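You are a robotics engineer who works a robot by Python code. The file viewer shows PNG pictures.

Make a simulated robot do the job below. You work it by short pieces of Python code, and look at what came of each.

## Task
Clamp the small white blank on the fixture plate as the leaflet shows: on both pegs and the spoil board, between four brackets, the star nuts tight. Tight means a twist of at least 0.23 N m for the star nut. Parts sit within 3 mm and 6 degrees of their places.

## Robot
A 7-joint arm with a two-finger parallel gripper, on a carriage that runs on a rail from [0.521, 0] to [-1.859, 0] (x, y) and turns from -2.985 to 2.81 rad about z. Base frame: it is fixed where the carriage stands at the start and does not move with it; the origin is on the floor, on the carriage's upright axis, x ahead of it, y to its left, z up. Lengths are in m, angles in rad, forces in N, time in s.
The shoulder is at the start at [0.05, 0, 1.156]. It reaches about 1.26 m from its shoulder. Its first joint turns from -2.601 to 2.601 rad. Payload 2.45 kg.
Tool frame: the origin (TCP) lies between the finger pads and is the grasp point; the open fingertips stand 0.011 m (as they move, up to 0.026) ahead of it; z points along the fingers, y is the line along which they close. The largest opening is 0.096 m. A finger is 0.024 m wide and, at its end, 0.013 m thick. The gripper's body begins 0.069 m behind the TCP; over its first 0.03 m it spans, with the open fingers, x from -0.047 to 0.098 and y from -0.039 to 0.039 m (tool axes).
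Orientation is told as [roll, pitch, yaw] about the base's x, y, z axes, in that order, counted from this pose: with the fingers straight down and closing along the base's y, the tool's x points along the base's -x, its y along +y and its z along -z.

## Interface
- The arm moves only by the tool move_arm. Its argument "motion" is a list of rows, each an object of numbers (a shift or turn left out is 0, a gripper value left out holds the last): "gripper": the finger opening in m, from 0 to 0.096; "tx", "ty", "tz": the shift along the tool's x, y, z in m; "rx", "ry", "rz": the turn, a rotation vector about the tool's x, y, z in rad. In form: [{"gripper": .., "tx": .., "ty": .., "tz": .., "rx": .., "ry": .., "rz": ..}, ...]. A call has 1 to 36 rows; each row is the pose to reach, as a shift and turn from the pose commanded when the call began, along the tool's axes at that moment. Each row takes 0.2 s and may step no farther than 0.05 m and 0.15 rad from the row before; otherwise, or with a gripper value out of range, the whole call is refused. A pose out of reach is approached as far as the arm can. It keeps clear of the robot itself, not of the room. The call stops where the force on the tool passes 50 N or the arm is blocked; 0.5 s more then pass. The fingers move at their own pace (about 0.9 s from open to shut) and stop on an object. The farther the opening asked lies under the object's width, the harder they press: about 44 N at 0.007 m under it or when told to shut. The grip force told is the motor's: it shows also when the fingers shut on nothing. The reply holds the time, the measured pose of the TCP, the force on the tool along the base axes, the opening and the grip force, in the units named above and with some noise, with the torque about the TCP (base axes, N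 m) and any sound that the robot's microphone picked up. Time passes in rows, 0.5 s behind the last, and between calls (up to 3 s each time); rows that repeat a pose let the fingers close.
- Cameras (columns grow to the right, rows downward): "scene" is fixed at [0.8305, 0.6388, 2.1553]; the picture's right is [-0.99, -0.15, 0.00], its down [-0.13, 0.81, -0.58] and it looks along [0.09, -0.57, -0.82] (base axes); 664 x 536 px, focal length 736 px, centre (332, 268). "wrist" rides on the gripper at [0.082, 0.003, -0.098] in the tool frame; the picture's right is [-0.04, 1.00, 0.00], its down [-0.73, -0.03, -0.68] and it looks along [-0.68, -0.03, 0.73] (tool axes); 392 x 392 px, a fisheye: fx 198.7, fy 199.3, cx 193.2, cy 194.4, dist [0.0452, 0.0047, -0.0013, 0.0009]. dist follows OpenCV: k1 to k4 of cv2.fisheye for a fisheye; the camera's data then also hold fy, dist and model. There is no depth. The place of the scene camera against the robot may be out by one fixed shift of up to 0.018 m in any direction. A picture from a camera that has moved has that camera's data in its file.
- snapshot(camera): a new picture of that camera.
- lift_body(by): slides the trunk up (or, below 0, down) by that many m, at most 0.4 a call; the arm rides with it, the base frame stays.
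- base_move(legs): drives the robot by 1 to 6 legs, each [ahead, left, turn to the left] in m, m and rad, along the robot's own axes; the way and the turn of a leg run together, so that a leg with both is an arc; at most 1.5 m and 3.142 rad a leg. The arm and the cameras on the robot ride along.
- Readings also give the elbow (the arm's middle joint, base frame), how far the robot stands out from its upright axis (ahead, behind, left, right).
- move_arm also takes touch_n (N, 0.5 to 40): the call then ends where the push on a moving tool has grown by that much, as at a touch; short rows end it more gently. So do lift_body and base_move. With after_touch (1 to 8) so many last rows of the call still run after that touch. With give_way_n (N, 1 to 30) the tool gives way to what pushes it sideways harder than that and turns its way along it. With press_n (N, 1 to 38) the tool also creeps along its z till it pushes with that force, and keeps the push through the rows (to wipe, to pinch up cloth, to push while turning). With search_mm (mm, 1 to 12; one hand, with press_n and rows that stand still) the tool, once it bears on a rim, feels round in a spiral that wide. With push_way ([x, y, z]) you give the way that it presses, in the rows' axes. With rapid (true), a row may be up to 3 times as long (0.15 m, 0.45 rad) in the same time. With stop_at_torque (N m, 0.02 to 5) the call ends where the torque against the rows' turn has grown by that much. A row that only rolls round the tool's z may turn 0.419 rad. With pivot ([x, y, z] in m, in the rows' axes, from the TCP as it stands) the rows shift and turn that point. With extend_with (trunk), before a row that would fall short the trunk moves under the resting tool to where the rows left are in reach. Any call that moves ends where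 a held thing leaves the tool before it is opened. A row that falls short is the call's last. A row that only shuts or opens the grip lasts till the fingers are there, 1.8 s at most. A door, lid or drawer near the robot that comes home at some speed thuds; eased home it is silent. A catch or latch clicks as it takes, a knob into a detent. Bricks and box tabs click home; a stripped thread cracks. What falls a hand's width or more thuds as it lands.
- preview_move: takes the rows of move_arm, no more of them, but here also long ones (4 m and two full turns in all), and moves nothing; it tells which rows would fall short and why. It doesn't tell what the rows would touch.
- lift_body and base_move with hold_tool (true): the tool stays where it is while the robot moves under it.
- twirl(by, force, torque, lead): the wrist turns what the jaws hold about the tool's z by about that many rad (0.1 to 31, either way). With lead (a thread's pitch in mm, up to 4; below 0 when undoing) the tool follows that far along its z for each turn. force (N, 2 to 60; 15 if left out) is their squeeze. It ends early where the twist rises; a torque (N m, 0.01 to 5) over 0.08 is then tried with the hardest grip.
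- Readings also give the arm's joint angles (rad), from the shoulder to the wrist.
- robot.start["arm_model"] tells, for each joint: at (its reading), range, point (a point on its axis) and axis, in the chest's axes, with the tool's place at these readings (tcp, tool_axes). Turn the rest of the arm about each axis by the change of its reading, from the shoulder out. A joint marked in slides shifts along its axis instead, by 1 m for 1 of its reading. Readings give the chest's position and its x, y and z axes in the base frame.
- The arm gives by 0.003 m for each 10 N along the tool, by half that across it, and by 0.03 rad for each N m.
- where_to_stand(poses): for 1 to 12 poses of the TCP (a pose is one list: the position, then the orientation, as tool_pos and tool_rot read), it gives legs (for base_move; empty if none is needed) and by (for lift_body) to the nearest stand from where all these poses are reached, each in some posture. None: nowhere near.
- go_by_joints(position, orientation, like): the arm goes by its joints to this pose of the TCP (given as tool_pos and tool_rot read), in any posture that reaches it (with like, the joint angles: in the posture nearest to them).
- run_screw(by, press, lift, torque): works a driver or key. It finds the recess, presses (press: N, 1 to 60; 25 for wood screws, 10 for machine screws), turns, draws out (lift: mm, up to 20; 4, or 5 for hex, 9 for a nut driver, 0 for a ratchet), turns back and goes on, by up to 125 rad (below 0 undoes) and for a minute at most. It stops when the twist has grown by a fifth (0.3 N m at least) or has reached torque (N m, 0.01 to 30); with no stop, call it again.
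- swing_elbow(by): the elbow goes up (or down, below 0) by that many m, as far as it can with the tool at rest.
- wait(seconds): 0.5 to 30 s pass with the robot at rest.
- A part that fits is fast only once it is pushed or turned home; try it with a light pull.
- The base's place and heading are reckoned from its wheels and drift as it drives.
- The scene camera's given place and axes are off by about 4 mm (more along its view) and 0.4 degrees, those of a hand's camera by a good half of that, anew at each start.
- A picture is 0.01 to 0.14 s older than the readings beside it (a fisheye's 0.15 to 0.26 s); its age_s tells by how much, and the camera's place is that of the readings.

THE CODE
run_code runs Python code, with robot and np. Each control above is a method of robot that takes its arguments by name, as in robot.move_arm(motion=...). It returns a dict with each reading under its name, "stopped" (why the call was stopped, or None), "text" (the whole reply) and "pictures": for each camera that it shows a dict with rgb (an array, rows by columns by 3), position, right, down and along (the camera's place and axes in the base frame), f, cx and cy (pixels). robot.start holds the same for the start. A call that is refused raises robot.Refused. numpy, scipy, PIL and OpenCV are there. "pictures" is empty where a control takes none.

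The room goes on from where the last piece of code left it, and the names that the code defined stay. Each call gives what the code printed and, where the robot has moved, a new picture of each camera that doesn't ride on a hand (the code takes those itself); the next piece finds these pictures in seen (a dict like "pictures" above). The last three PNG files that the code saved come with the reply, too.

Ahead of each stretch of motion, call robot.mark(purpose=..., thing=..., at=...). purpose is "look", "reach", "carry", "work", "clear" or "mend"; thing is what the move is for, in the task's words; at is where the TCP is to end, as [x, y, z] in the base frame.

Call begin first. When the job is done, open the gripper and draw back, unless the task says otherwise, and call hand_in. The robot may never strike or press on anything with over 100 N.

Request:
begin()

```text
The code runs in /workdir/runs/start0.
clock: 0.0
tool_pos: [0.4815, -0.5959, 1.0828]
tool_rot: [0.0, 0.0, 0.001]
contact_force: [-0.6, 0.1, -0.6]
moment: [0.0, 0.02, 0.0]
width: 0.0961
gripper_force: 0.1
joint angles: [0.944, 1.763, 0.157, 0.133, 0.0, -1.763, -0.944]
elbow: [0.4226, -0.5166, 1.282]
trunk travel left (down, up): [-0.661, 0.049]
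robot x, y, heading: [0.0008, -0.002, -0.001]
stands out: [0.731, 2.069, 0.295, 0.665]
chest position: [-0.0012, -0.0005, 1.1554]
chest axes: [[1.0, 0.0, 0.0], [0.0, 1.0, 0.0], [0.0, 0.0, 1.0]]
at 0 s; pictures: scene
```

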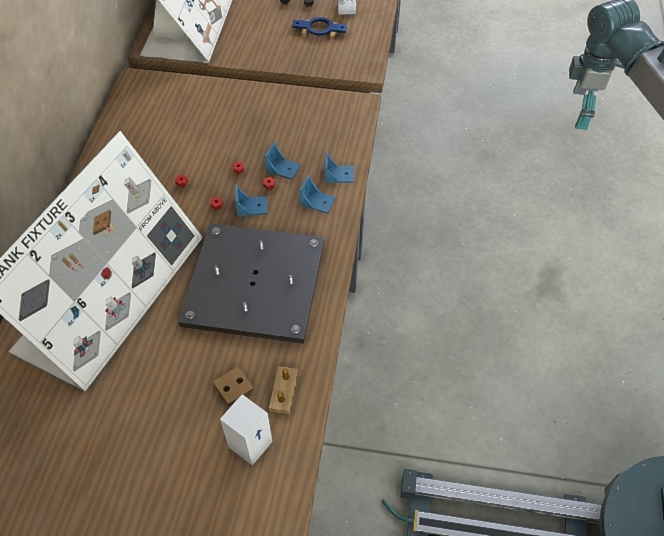

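```python
import numpy as np, cv2
from PIL import Image
s=robot.start
for k,v in s.items():
    if k!='pictures': print(k,v)
for k,v in s['pictures'].items():
    print(k,{a:b for a,b in v.items() if a!='rgb'})
im=s['pictures']['scene']['rgb']
def crop(im,box,sc,name):
    x0,y0,x1,y1=box
    Image.fromarray(im[y0:y1,x0:x1]).resize(((x1-x0)*sc,(y1-y0)*sc),Image.LANCZOS).save(name)
crop(im,(0,120,220,400),4,'a.png')
crop(im,(160,130,380,480),3,'b.png')
w=robot.snapshot(camera='wrist')
print({a:b for a,b in w.items() if a!='pictures'})
print({a:b for a,b in w['pictures']['wrist'].items() if a!='rgb'})
crop(w['pictures']['wrist']['rgb'],(0,0,392,392),2,'c.png')
```

```text
stopped None
text clock: 0.0
tool_pos: [0.4815, -0.5959, 1.0828]
tool_rot: [0.0, 0.0, 0.001]
contact_force: [-0.6, 0.1, -0.6]
moment: [0.0, 0.02, 0.0]
width: 0.0961
gripper_force: 0.1
joint angles: [0.944, 1.763, 0.157, 0.133, 0.0, -1.763, -0.944]
elbow: [0.4226, -0.5166, 1.282]
trunk travel left (down, up): [-0.661, 0.049]
robot x, y, heading: [0.0008, -0.002, -0.001]
stands out: [0.731, 2.069, 0.295, 0.665]
chest position: [-0.0012, -0.0005, 1.1554]
chest axes: [[1.0, 0.0, 0.0], [0.0, 1.0, 0.0], [0.0, 0.0, 1.0]]
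clock 0.0
tool_pos [0.4815, -0.5959, 1.0828]
tool_rot [0.0, 0.0, 0.001]
contact_force [-0.6, 0.1, -0.6]
moment [0.0, 0.02, 0.0]
width 0.0961
gripper_force 0.1
joint angles [0.944, 1.763, 0.157, 0.133, 0.0, -1.763, -0.944]
elbow [0.4226, -0.5166, 1.282]
trunk travel left (down, up) [-0.661, 0.049]
robot x, y, heading [0.0008, -0.002, -0.001]
stands out [0.731, 2.069, 0.295, 0.665]
chest position [-0.0012, -0.0005, 1.1554]
chest axes [[1.0, 0.0, 0.0], [0.0, 1.0, 0.0], [0.0, 0.0, 1.0]]
arm_model {'at': [0.94405, 1.76296, 0.15743, 0.13212, 0.0, -1.76296, -0.94405], 'range': [[-2.56563, 2.56563], [0.66323, 2.40855], [0.0, 0.29671], [0.0, 0.29671], [-2.86234, 2.86234], [-2.00713, 2.00713], [-3.00197, 3.00197]], 'point': [[0.05, 0.0, -0.13], [0.05, 0.0, 0.0], [0.3363, -0.3954, 0.095], [0.4239, -0.5163, 0.124], [0.4239, -0.5163, 0.124], [0.4815, -0.5958, 0.1431], [0.4815, -0.5958, 0.0781]], 'axis': [[0.0, 0.0, -1.0], [-0.8099, -0.5865, 0.0], [0.5757, -0.795, 0.1909], [0.5757, -0.795, 0.1909], [0.5757, -0.795, 0.1909], [-0.8099, -0.5865, 0.0001], [-0.0001, 0.0, -1.0]], 'slides': [False, False, True, True, False, False, False], 'tcp': [0.4815, -0.5958, -0.0735], 'tool_axes': [[-1.0, 0.0001, 0.0001], [0.0001, 1.0, 0.0], [-0.0001, 0.0, -1.0]]}
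scene {'position': array([0.8305, 0.6388, 2.1553]), 'right': array([-0.988 , -0.1543,  0.    ]), 'down': array([-0.1262,  0.8077, -0.5759]), 'along': array([ 0.0889, -0.569 , -0.8175]), 'f': 736.3, 'cx': 332.0, 'cy': 268.0, 'age_s': 0.106}
wrist {'position': array([ 0.3994, -0.5931,  1.1806]), 'right': array([0.0408, 0.9992, 0.002 ]), 'down': array([ 0.7339, -0.0313,  0.6784]), 'along': array([ 0.678 , -0.0262, -0.7346]), 'f': 198.7, 'cx': 193.2, 'cy': 194.4, 'fy': 199.3, 'dist': array([ 0.0452,  0.0047, -0.0013,  0.0009]), 'model': 'fisheye', 'age_s': 0.173}
{'stopped': None, 'text': 'taken', 'taken': ''}
{'position': array([ 0.3994, -0.5931,  1.1806]), 'right': array([0.0408, 0.9992, 0.002 ]), 'down': array([ 0.7339, -0.0313,  0.6784]), 'along': array([ 0.678 , -0.0262, -0.7346]), 'f': 198.7, 'cx': 193.2, 'cy': 194.4, 'fy': 199.3, 'dist': array([ 0.0452,  0.0047, -0.0013,  0.0009]), 'model': 'fisheye', 'age_s': 0.173}
at 0 s; pictures: a.png, b.png, c.png
```

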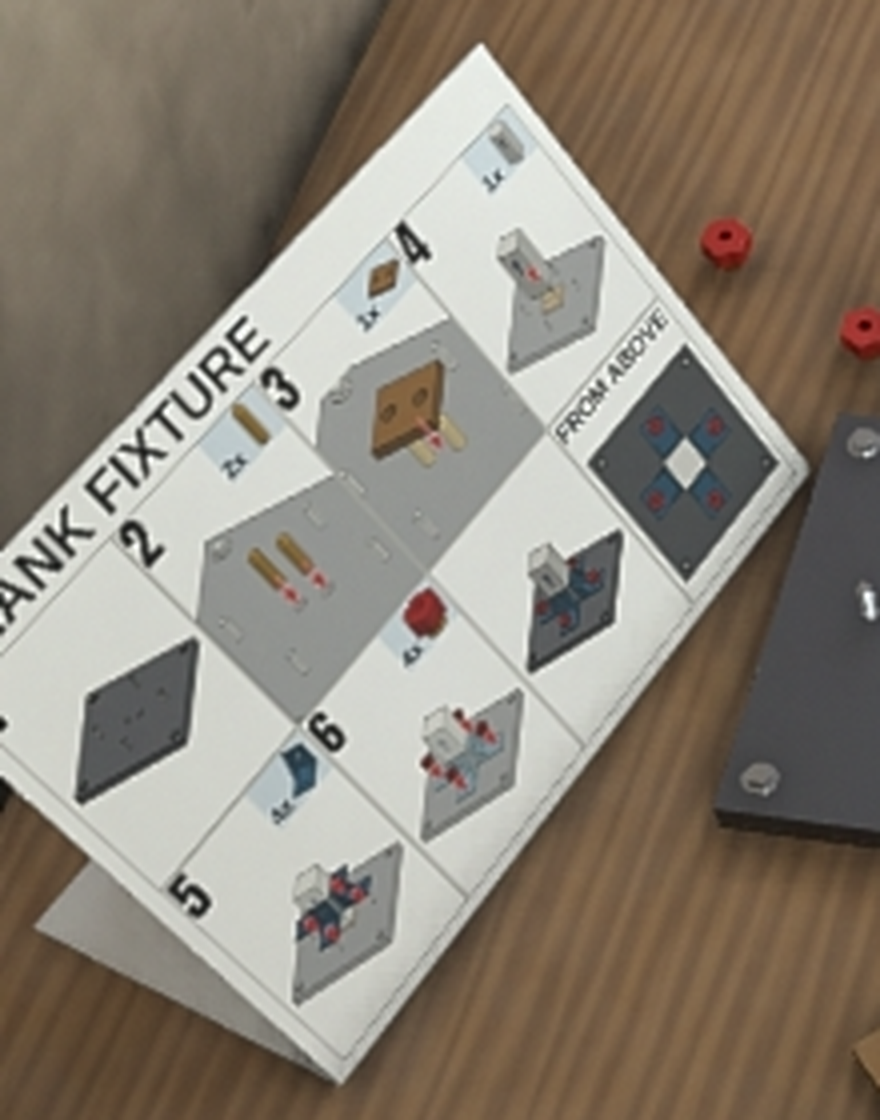

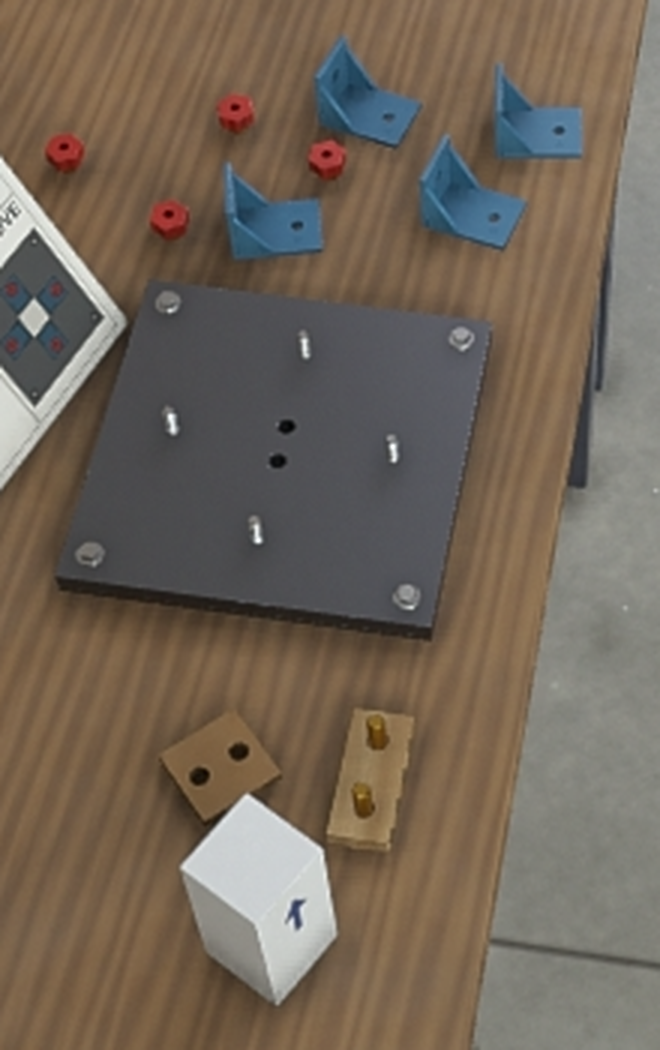

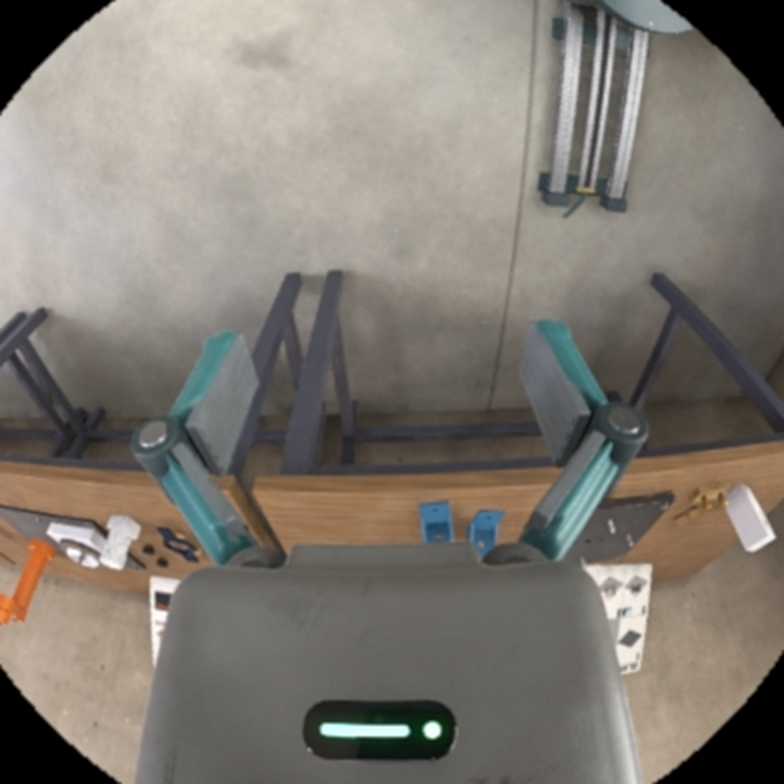

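```python
def snap(cam,n=1):
    ps=[robot.snapshot(camera=cam)['pictures'][cam] for _ in range(n)]
    p=dict(ps[-1]); p['rgb']=np.clip(np.mean([q['rgb'].astype(float) for q in ps],0)+.5,0,255).astype(np.uint8)
    for k in ['position','right','down','along']:
        p[k]=np.mean([q[k] for q in ps],0)
    return p
S0=snap('scene',12); W0=snap('wrist',8)
im=S0['rgb']
# leaflet corners: TR(120,131), BR(202,238), BL(85,391), TL off picture
src=np.float32([[120.3,130.7],[202.5,238.5],[85,391],[ -22,268]])
dst=np.float32([[1400,0],[1400,950],[0,950],[0,0]])
H=cv2.getPerspectiveTransform(src,dst)
Image.fromarray(cv2.warpPerspective(im,H,(1400,950),flags=cv2.INTER_LANCZOS4)).save('a.png')
crop(im,(200,355,310,470),8,'b.png')
crop(im,(165,135,365,230),6,'c.png')
print(robot.wait.__doc__)
```

```text
None
at 0 s; pictures: a.png, b.png, c.png
```

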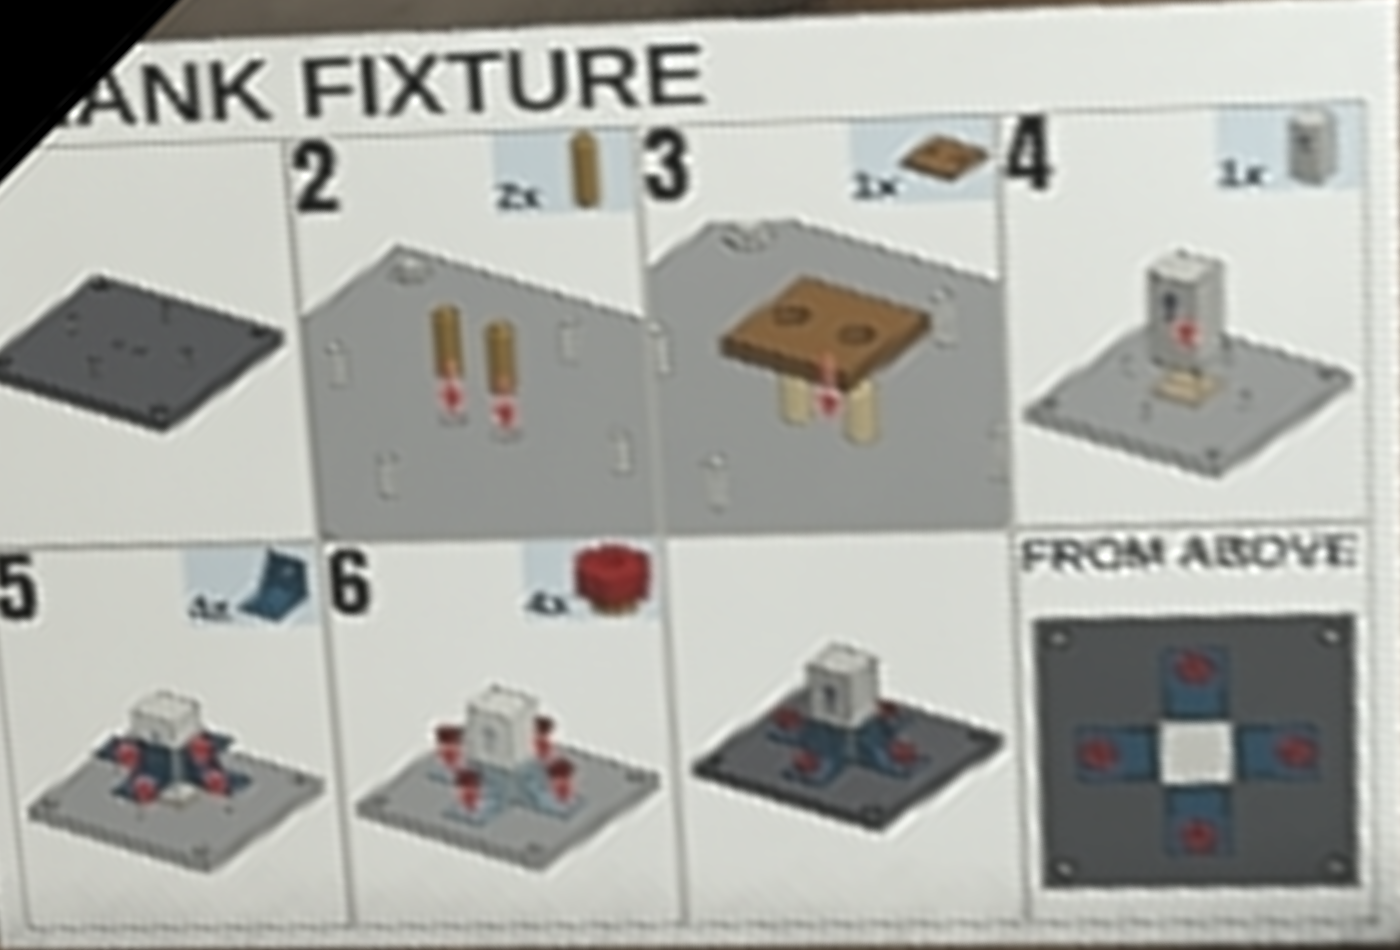

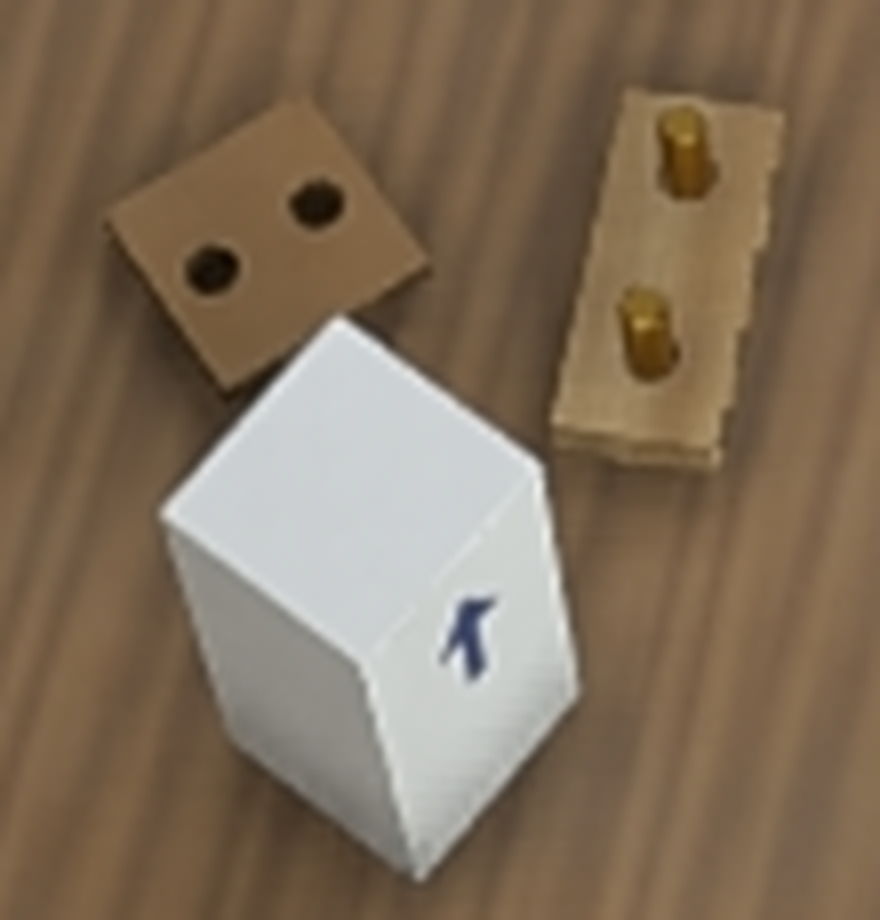

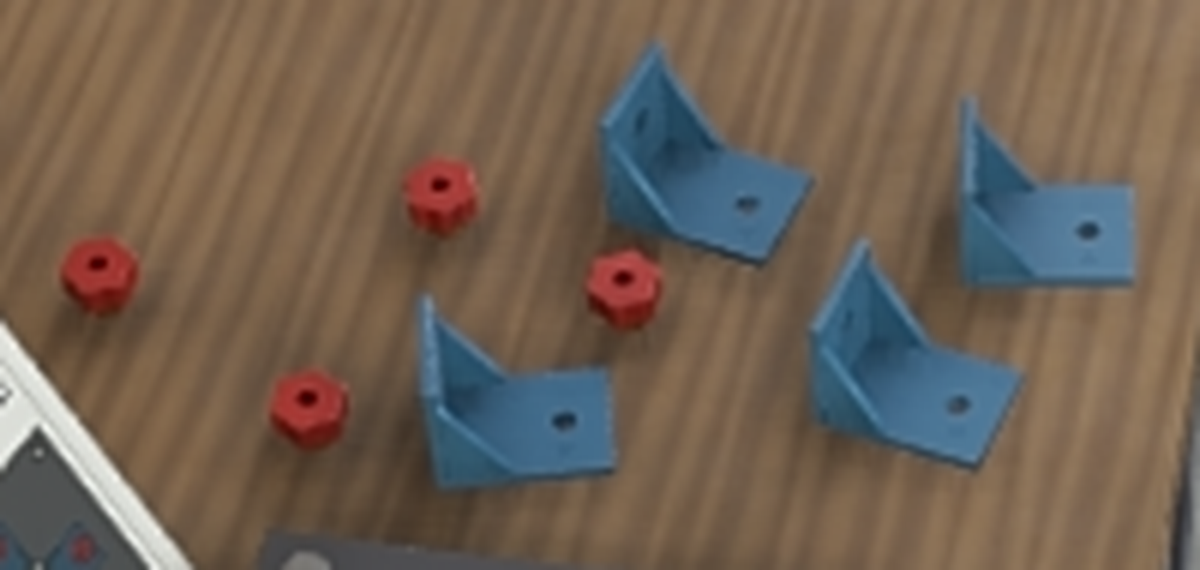

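```python
def ray(p,u,v):
    if p.get('model')=='fisheye':
        x=(u-p['cx'])/p['f']; y=(v-p['cy'])/p['fy']
        td=np.hypot(x,y); t=td; k=p['dist']
        for _ in range(20):
            f=t*(1+k[0]*t**2+k[1]*t**4+k[2]*t**6+k[3]*t**8)-td
            t-=f/(1+3*k[0]*t**2+5*k[1]*t**4+7*k[2]*t**6+9*k[3]*t**8)
        d=np.array([np.sin(t)*x/max(td,1e-9),np.sin(t)*y/max(td,1e-9),np.cos(t)])
    else:
        d=np.array([(u-p['cx'])/p['f'],(v-p['cy'])/p['f'],1.])
    d=d[0]*p['right']+d[1]*p['down']+d[2]*p['along']
    return d/np.linalg.norm(d)
def proj(p,X):
    X=np.atleast_2d(np.array(X,float))-p['position']
    x=X@p['right'];y=X@p['down'];z=X@p['along']
    if p.get('model')=='fisheye':
        r=np.hypot(x,y);t=np.arctan2(r,z);k=p['dist']
        td=t*(1+k[0]*t**2+k[1]*t**4+k[2]*t**6+k[3]*t**8)
        o=np.c_[p['cx']+p['f']*td*x/np.maximum(r,1e-9),p['cy']+p['fy']*td*y/np.maximum(r,1e-9)]
    else: o=np.c_[p['cx']+p['f']*x/z,p['cy']+p['f']*y/z]
    return o.squeeze()
def onz(p,u,v,z):
    d=ray(p,u,v); return p['position']+d*(z-p['position'][2])/d[2]
def tri(obs):
    A=np.zeros((3,3));b=np.zeros(3)
    for p,u,v in obs:
        d=ray(p,u,v);M=np.eye(3)-np.outer(d,d);A+=M;b+=M@p['position']
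    X=np.linalg.solve(A,b)
    return X,[np.round(proj(p,X)-[u,v],1) for p,u,v in obs]
np.set_printoptions(precision=4,suppress=True)
crop(W0['rgb'],(200,225,392,345),6,'a.png')
crop(S0['rgb'],(170,215,335,350),6,'b.png')
```

```text
at 0 s; pictures: a.png, b.png
```

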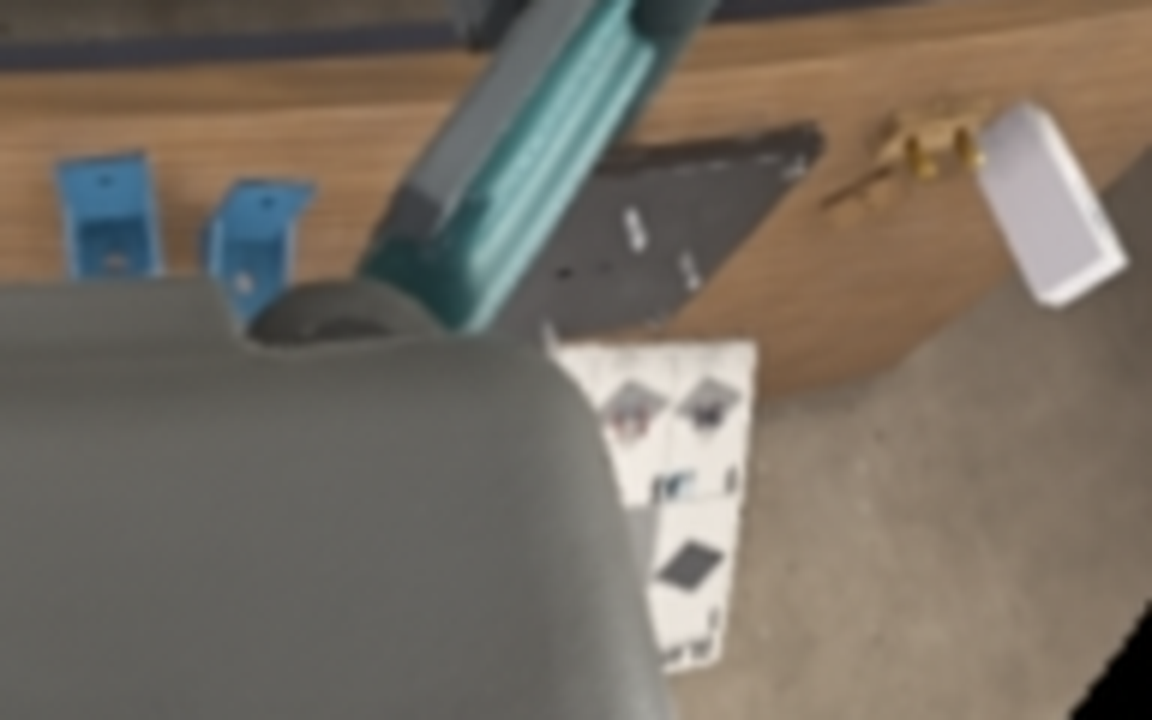

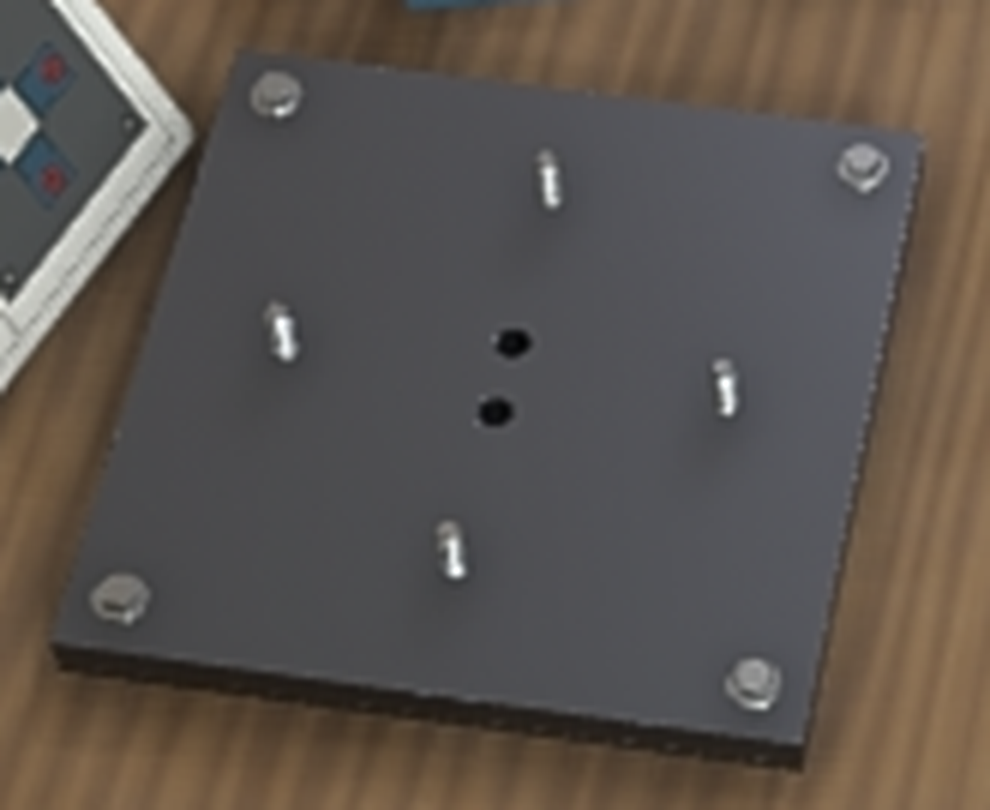

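```python
def c2(box,sc): return lambda x,y:(box[0]+(x+.5)/sc-.5,box[1]+(y+.5)/sc-.5)
w=c2((200,225),6); sp=c2((170,215),6); sb=c2((165,135),6); sq=c2((200,355),8)
for n,a,b in [('br hole',w(106,180),sb(1088,231)),('br2 hole',w(267,202),sb(958,404)),('corner',w(822,145),sp(805,742)),('hole',w(564,273),sp(513,343)),('stud top',w(695,288),sp(448,528)),('blank top',w(1128,262),sq(365,662)),('leaf',w(755,343),(85,391))]:
    print(n,tri([(W0,*a),(S0,*b)]))
```

```text
br hole (array([ 0.9796, -0.5401,  0.8523]), [array([-1. ,  1.2]), array([0.7, 2.1])])
br2 hole (array([ 1.0158, -0.4441,  0.8522]), [array([-0.9,  1.2]), array([0.8, 2.1])])
corner (array([ 0.9967, -0.0758,  0.8662]), [array([-0.7,  0.9]), array([1.3, 1.7])])
hole (array([ 1.1274, -0.2171,  0.8681]), [array([-0.7,  1. ]), array([1.1, 2.1])])
stud top (array([ 1.1265, -0.1219,  0.8945]), [array([-0.7,  1. ]), array([1.2, 2.1])])
blank top (array([1.0437, 0.1913, 0.9806]), [array([-0.9,  1.1]), array([2.3, 2.6])])
leaf (array([1.3954, 0.0981, 0.8531]), [array([-0.5,  0.7]), array([1.3, 2.2])])
at 0 s; pictures: none, as the robot has not moved
```

```python
T=0.85
def L(n,pts,z): print(n,[np.round(onz(S0,*p,z)[:2],4).tolist() for p in pts])
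L('plate',[sp(240,50),sp(923,137),sp(805,742),sp(53,643)],.868)
L('holes',[sp(513,343),sp(495,412)],.868)
L('stud base',[sp(552,203),sp(288,354),sp(727,409),sp(456,571)],.868)
L('stud top',[sp(546,157),sp(277,310),sp(724,366),sp(448,529)],.893)
L('pegs',[sq(683,125),sq(643,305)],.89)
L('rack',[sq(625,88),sq(785,110),sq(720,447),sq(552,425)],.868)
L('spoil',[sq(103,217),sq(303,93),sq(431,263),sq(228,390)],.856)
L('spoil holes',[sq(212,270),sq(317,204)],.856)
L('blank top',[sq(160,513),sq(340,315),sq(542,463),sq(365,662)],.975)
L('blank bot',[sq(232,742),sq(418,882),sq(580,692)],.85)
L('nuts',[sb(98,263),sb(307,398),sb(440,184),sb(623,278)],.87)
L('br holes',[sb(565,421),sb(747,204),sb(958,404),sb(1088,231)],.854)
L('br1',[sb(608,368),sb(617,467),sb(437,487)],.852)
L('br2',[sb(815,177),sb(762,263),sb(610,219)],.852)
L('br3',[sb(1024,374),sb(975,466),sb(817,422)],.852)
L('br4',[sb(1133,186),sb(1135,283),sb(965,285)],.852)
L('leaf',[(202.5,238.5),(85,391),(10,350)],.85)
L('table',[(381,93),(310,535),(125,68)],.85)
poses=[[1.03,0.0,.9,0,0,0],[1.13,-.2,.88,0,0,0],[1.35,-.45,.87,0,0,0],[1.0,-.55,.88,0,0,0],[1.05,.15,1.1,0,0,0],[1.13,-.2,1.1,0,0,0]]
print(robot.where_to_stand(poses=poses))
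```

```text
plate [[1.2598, -0.3368], [1.0019, -0.3357], [0.9998, -0.0783], [1.2585, -0.0769]]
holes [[1.1309, -0.2222], [1.1309, -0.1924]]
stud base [[1.1302, -0.2851], [1.2087, -0.2053], [1.0506, -0.2062], [1.1299, -0.126]]
stud top [[1.1308, -0.287], [1.2097, -0.2066], [1.0507, -0.2073], [1.1304, -0.1271]]
pegs [[1.0202, 0.0085], [1.0205, 0.0562]]
rack [[1.0394, -0.0102], [0.9997, -0.0103], [0.9988, 0.0791], [1.039, 0.0798]]
spoil [[1.16, 0.0379], [1.1196, -0.0026], [1.0785, 0.0376], [1.1192, 0.0776]]
spoil holes [[1.1304, 0.0476], [1.1093, 0.0264]]
blank top [[1.1005, 0.1591], [1.0727, 0.1079], [1.022, 0.1352], [1.0496, 0.1852]]
blank bot [[1.0989, 0.1609], [1.0492, 0.1869], [1.0218, 0.1366]]
nuts [[1.3584, -0.4542], [1.2612, -0.3999], [1.2363, -0.5155], [1.1549, -0.4781]]
br holes [[1.166, -0.4168], [1.1182, -0.5382], [1.0185, -0.4485], [0.9819, -0.5448]]
br1 [[1.1557, -0.4472], [1.1421, -0.3992], [1.2077, -0.379]]
br2 [[1.0944, -0.5586], [1.1069, -0.51], [1.1709, -0.5236]]
br3 [[0.996, -0.4691], [1.0074, -0.4207], [1.0708, -0.4329]]
br4 [[0.9679, -0.5734], [0.96, -0.5222], [1.0258, -0.5109]]
leaf [[1.2704, -0.3047], [1.4009, 0.0926], [1.581, 0.0295]]
table [[0.9324, -0.8403], [0.9229, 0.2935], [1.6222, -0.8323]]
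{'stopped': None, 'text': 'legs: [[0.4501, 0.0001, 0.0]]\nby: 0.0', 'legs': [[0.4501, 0.0001, 0.0]], 'by': 0.0, 'pictures': {}}
at 0 s; pictures: scene
```

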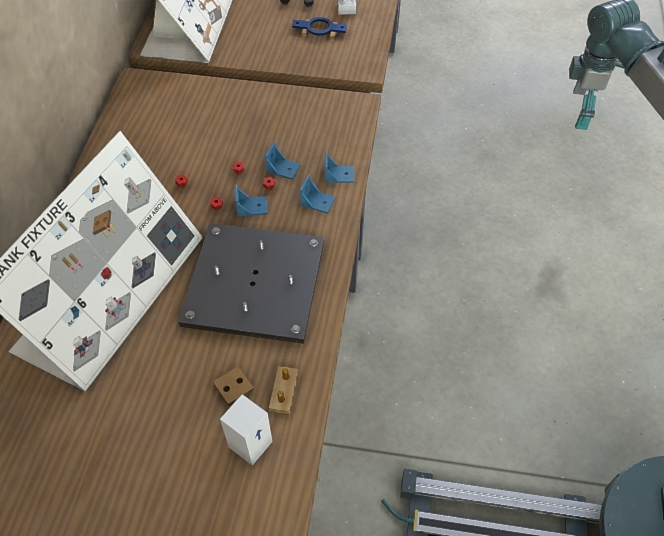

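```python
from scipy.spatial.transform import Rotation as Rot
R0=np.diag([-1.,1,-1])
def Rof(rpy): return Rot.from_euler('xyz',rpy).as_matrix()@R0
def rpyof(R): return Rot.from_matrix(R@R0).as_euler('xyz')
def Ryaw(y): return Rof([0,0,y])
last=robot.start
def show(r):
    print({k:r[k] for k in ['clock','tool_pos','tool_rot','contact_force','moment','width','gripper_force','stopped'] if k in r})
    ex={k:v for k,v in r.items() if k not in robot.start}
    if ex: print(ex)
robot.mark(purpose='reach',thing='peg',at=[1.02,0.008,0.90])
last=robot.base_move(legs=[[0.43,0,0]])
print(last['text'])
W1=snap('wrist',8); S1=snap('scene',8)
print(W1['position'],W1['right'],W1['down'],W1['along'])
crop(W1['rgb'],(0,0,392,392),3,'a.png')
crop(S1['rgb'],(280,0,440,140),6,'b.png')
```

```text
clock: 2.9
tool_pos: [0.9102, -0.5975, 1.0831]
tool_rot: [-0.002, -0.001, -0.003]
contact_force: [0.2, 0.6, 0.4]
moment: [0.02, 0.01, -0.02]
width: 0.0961
gripper_force: 0.1
joint angles: [0.944, 1.763, 0.157, 0.133, 0.0, -1.763, -0.944]
elbow: [0.8557, -0.5165, 1.2829]
trunk travel left (down, up): [-0.661, 0.049]
robot x, y, heading: [0.4282, -0.0031, -0.001]
stands out: [0.533, 2.499, 0.295, 0.666]
chest position: [0.4295, -0.0004, 1.1562]
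chest axes: [[1.0, -0.0032, -0.0002], [0.0032, 1.0, 0.0003], [0.0002, -0.0003, 1.0]]
[ 0.8267 -0.5941  1.1804] [ 0.0419  0.9992 -0.0008] [ 0.7333 -0.0301  0.6793] [ 0.6786 -0.0291 -0.7339]
at 3 s; pictures: scene, a.png, b.png
```

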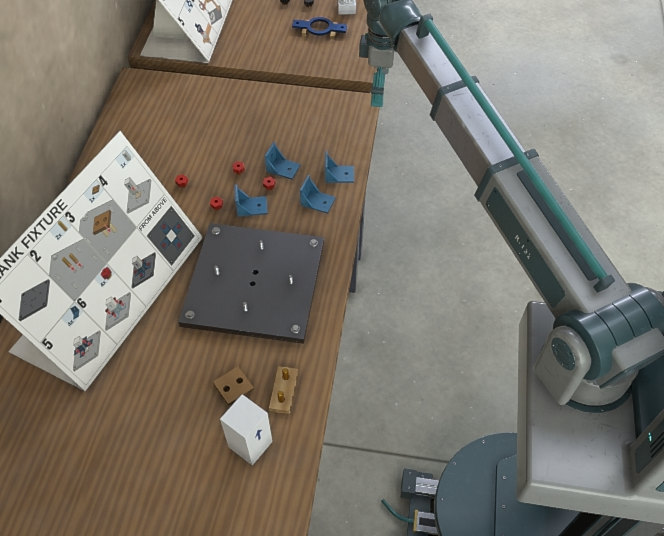

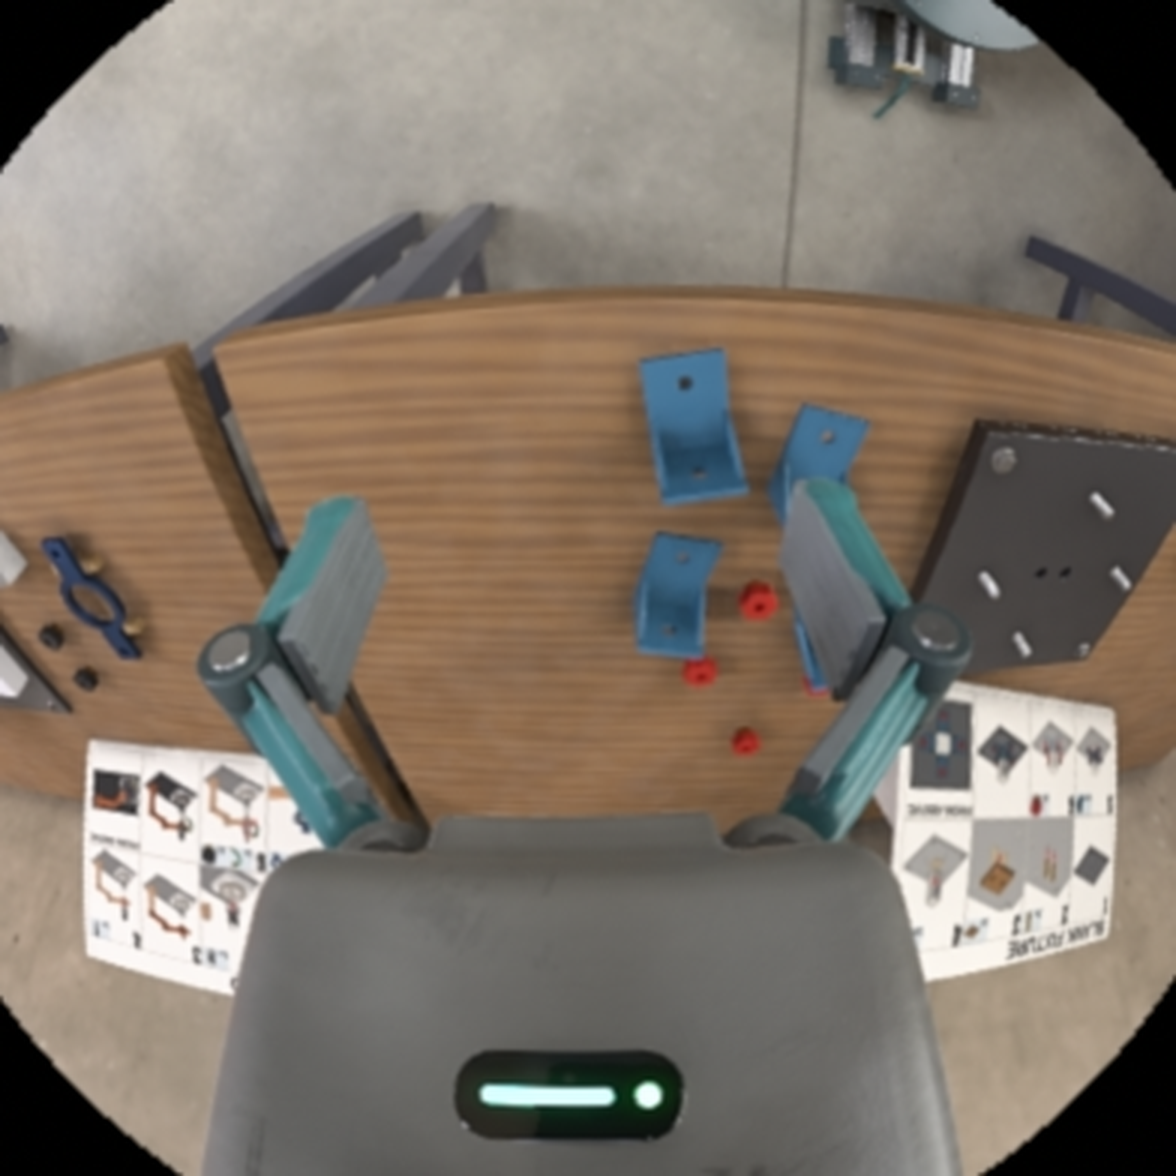

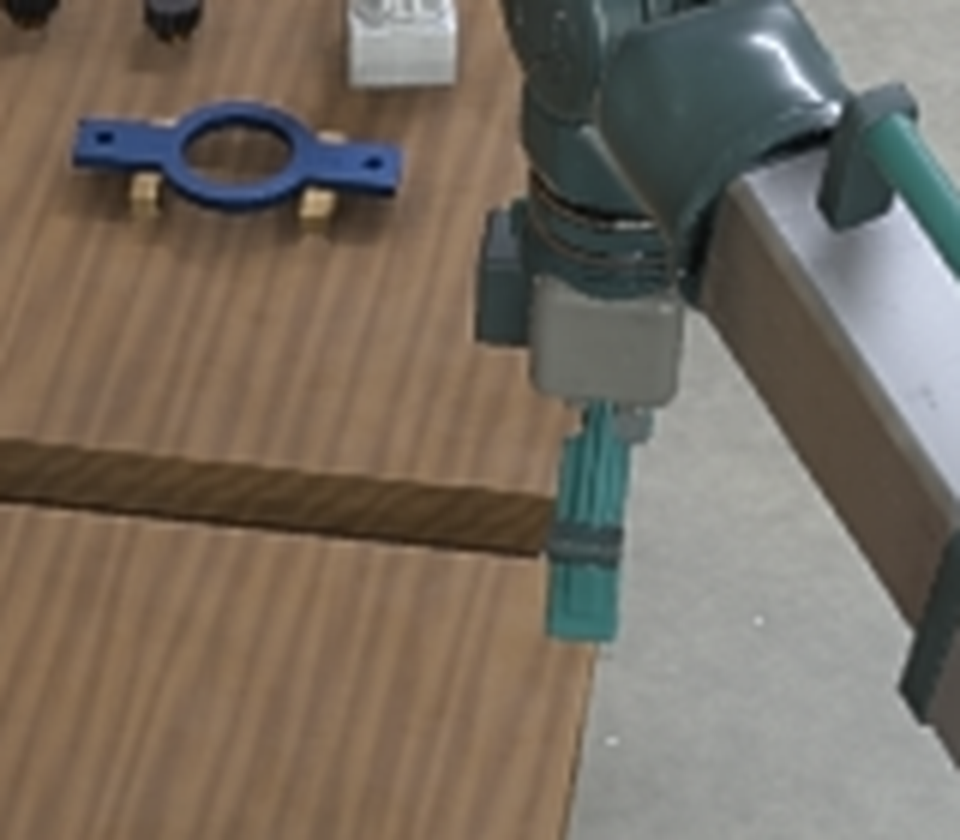

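```python
for i in range(6):
    p=robot.snapshot(camera='wrist')['pictures']['wrist']; print(p['position'],p['right'],p['along'])
print(W0['position'],W0['right'],W0['along'])
r=robot.preview_move(motion=[{'tx':-0.08,'ty':0.39,'tz':0.1},{'tx':-0.11,'ty':0.6,'tz':0.18}])
print(r['text'])
```

```text
[ 0.8267 -0.5941  1.1804] [ 0.0419  0.9992 -0.0008] [ 0.6786 -0.0291 -0.7339]
[ 0.8267 -0.5941  1.1804] [ 0.0419  0.9992 -0.0008] [ 0.6786 -0.0291 -0.7339]
[ 0.8267 -0.5941  1.1804] [ 0.0419  0.9992 -0.0008] [ 0.6786 -0.0291 -0.7339]
[ 0.8267 -0.5941  1.1804] [ 0.0419  0.9992 -0.0008] [ 0.6786 -0.0291 -0.7339]
[ 0.8267 -0.5941  1.1804] [ 0.0419  0.9992 -0.0008] [ 0.6786 -0.0291 -0.7339]
[ 0.8267 -0.5941  1.1804] [ 0.0419  0.9992 -0.0008] [ 0.6786 -0.0291 -0.7339]
[ 0.3994 -0.5931  1.1806] [0.0408 0.9992 0.002 ] [ 0.678  -0.0262 -0.7346]
every row is in reach
at 3 s; pictures: scene
```

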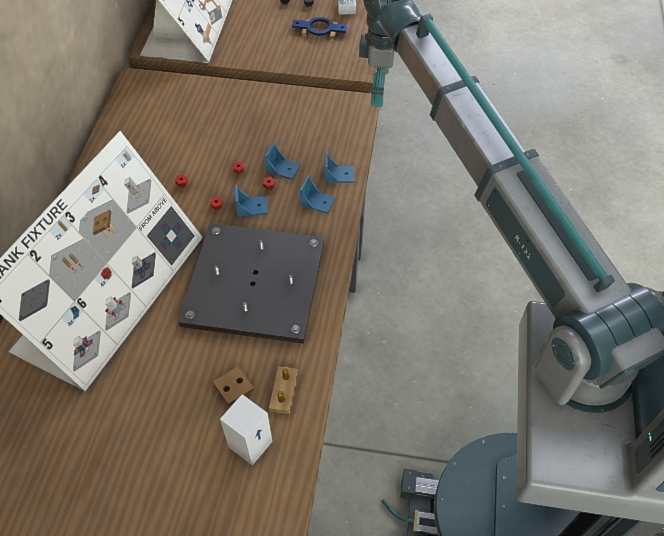

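```python
LOG=[]; P={'W0':W0,'W1':W1}
cmd=[np.array(last['tool_pos']),Rof([0,0,-0.001])]
def rows_from(poses,grips=None):
    p0,Rr=cmd; rows=[]
    for i,(p,R) in enumerate(poses):
        t=Rr.T@(p-p0); rv=Rot.from_matrix(Rr.T@R).as_rotvec()
        d=dict(tx=t[0],ty=t[1],tz=t[2],rx=rv[0],ry=rv[1],rz=rv[2])
        if grips is not None and grips[i] is not None: d['gripper']=grips[i]
        rows.append({k:float(v) for k,v in d.items()})
    return rows
def path(wps,v=0.04,w=0.13,blend=0.03,ease=True):
    # wps: list of (pos,R); rounded corners, eased speed
    pts=[(cmd[0],cmd[1])]+[(np.array(p,float),R) for p,R in wps]
    X=[];Q=[];
    for (a,Ra),(b,Rb) in zip(pts[:-1],pts[1:]):
        rv=Rot.from_matrix(Ra.T@Rb).as_rotvec()
        c=max(np.linalg.norm(b-a)/v,np.linalg.norm(rv)/w); n=max(2,int(c*40))
        for s in np.arange(n)/n:
            X.append(a+(b-a)*s);Q.append(Ra@Rot.from_rotvec(rv*s).as_matrix())
    X.append(pts[-1][0]);Q.append(pts[-1][1]);X=np.array(X);N=len(X)
    h=int(blend/v*40) if len(wps)>1 else 0
    n=max(1,int(np.ceil((N-1)/40)))
    if ease and n>=2:
        sp_=np.r_[0.45,np.ones(n-1),0.55,0.25] if n>2 else np.array([.7,1,.5])
    else: sp_=np.ones(n)
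    idx=np.round(np.cumsum(sp_)/sp_.sum()*(N-1)).astype(int)
    out=[]
    for i in idx:
        k=min(h,i,N-1-i); out.append((X[i-k:i+k+1].mean(0),Q[i]))
    return out
def run(poses,grips=None,quiet=False,**kw):
    global last,cmd
    last=robot.move_arm(motion=rows_from(poses,grips),**kw)
    if last['stopped'] or 'press_n' in kw or 'give_way_n' in kw:
        cmd=[np.array(last['tool_pos']),poses[-1][1] if np.linalg.norm(Rot.from_matrix(poses[-1][1].T@Rof(last['tool_rot'])).as_rotvec())<0.015 else Rof(last['tool_rot'])]
    else: cmd=[poses[-1][0].copy(),poses[-1][1]]
    if not quiet: show(last)
    return last
def go(wps,g=None,gfrom=0,v=0.04,w=0.13,blend=0.03,ease=True,**kw):
    ps=path(wps,v,w,blend,ease)
    return run(ps,[g if i>=gfrom else None for i in range(len(ps))],**kw)
def look(name,n=8,save='a.png'):
    p=snap('wrist',n); p['tool']=(np.array(last['tool_pos']),Rof(last['tool_rot'])); p['cmd']=(cmd[0].copy(),cmd[1].copy()); p['width']=last['width']; P[name]=p
    print(name,'cam in tool',p['tool'][1].T@(p['position']-p['tool'][0]),'in cmd',cmd[1].T@(p['position']-cmd[0]))
    if save: crop(p['rgb'],(0,0,392,392),3,save)
    return p
go([([1.06,-0.21,0.97],Ryaw(0))],g=0.06)
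print(last['text'],last['pictures'].keys())
look('W2');
```

```text
{'clock': 5.9, 'tool_pos': [1.0605, -0.2105, 0.9683], 'tool_rot': [-0.004, 0.001, -0.003], 'contact_force': [0.3, 0.4, -0.8], 'moment': [0.01, -0.01, 0.01], 'width': 0.0601, 'gripper_force': 0.1, 'stopped': None}
{"joints allow a turn about the tool's z of": [3.316, -2.618]}
clock: 5.9
tool_pos: [1.0605, -0.2105, 0.9683]
tool_rot: [-0.004, 0.001, -0.003]
contact_force: [0.3, 0.4, -0.8]
moment: [0.01, -0.01, 0.01]
width: 0.0601
gripper_force: 0.1
joint angles: [0.344, 1.618, 0.091, 0.068, -0.002, -1.618, -0.344]
elbow: [0.9641, -0.1747, 1.1797]
joints allow a turn about the tool's z of: [3.316, -2.618]
trunk travel left (down, up): [-0.661, 0.049]
robot x, y, heading: [0.4286, -0.0032, -0.001]
stands out: [0.678, 2.5, 0.295, 0.259]
chest position: [0.4297, -0.0001, 1.1562]
chest axes: [[1.0, -0.0032, 0.0], [0.0032, 1.0, 0.0], [0.0, 0.0, 1.0]] dict_keys([])
W2 cam in tool [ 0.0812  0.0019 -0.0984] in cmd [ 0.0806  0.002  -0.0968]
at 6 s; pictures: scene, a.png
```

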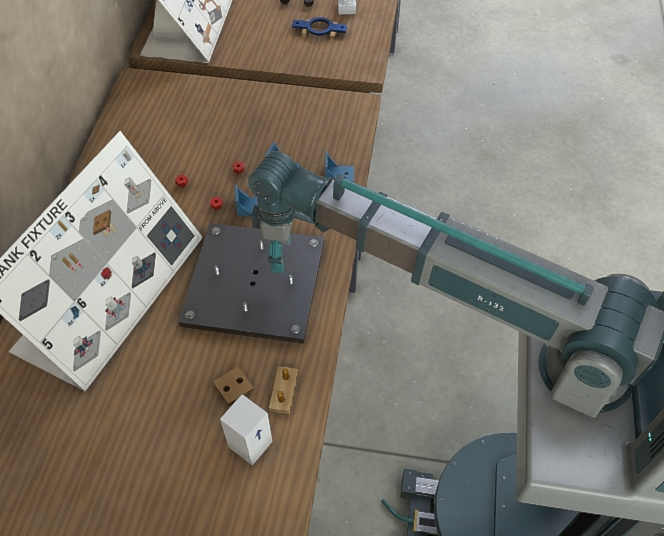

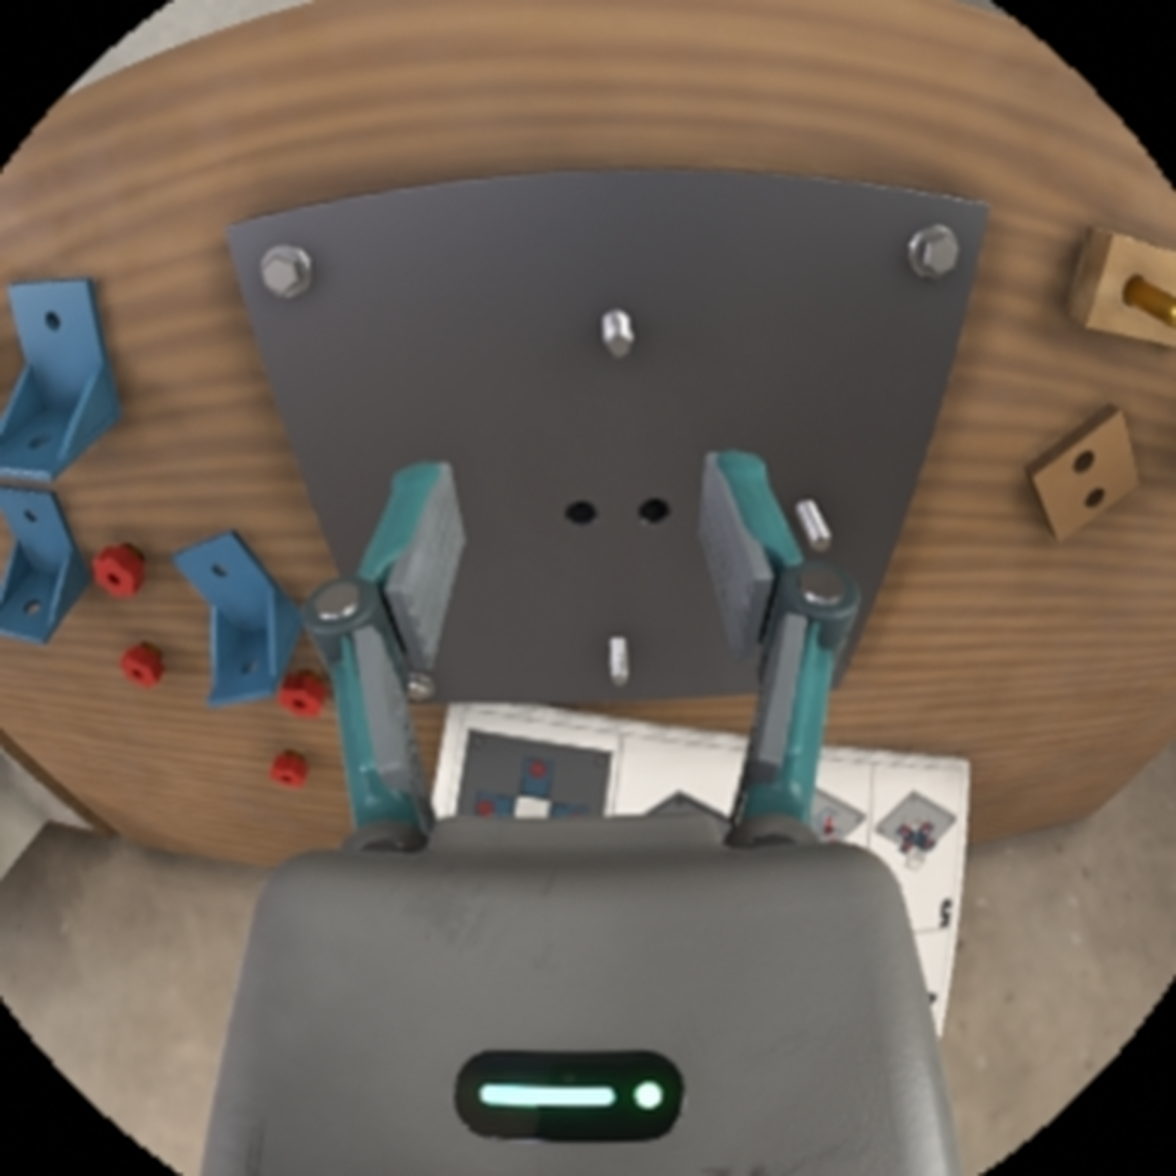

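```python
go([([1.015,0.006,0.955],Ryaw(0))],g=0.036)
look('W3');
for k in P: print(k,P[k]['position'],P[k]['right'],P[k]['along'])
S3=snap('scene',8); crop(S3['rgb'],(200,250,380,470),5,'b.png')
```

```text
{'clock': 7.9, 'tool_pos': [1.0155, 0.0062, 0.9534], 'tool_rot': [-0.004, 0.0, -0.003], 'contact_force': [0.1, 0.7, -0.2], 'moment': [-0.01, 0.02, -0.02], 'width': 0.036, 'gripper_force': 0.0, 'stopped': None}
{"joints allow a turn about the tool's z of": [2.967, -2.967]}
W3 cam in tool [ 0.0827  0.0023 -0.098 ] in cmd [ 0.0822  0.0031 -0.0964]
W0 [ 0.3994 -0.5931  1.1806] [0.0408 0.9992 0.002 ] [ 0.678  -0.0262 -0.7346]
W1 [ 0.8267 -0.5941  1.1804] [ 0.0419  0.9992 -0.0008] [ 0.6786 -0.0291 -0.7339]
W2 [ 0.9794 -0.208   1.0668] [ 0.044   0.999  -0.0016] [ 0.6772 -0.031  -0.7352]
W3 [0.9328 0.0091 1.0514] [ 0.0447  0.999  -0.0031] [ 0.6774 -0.0326 -0.7349]
at 8 s; pictures: scene, a.png, b.png
```

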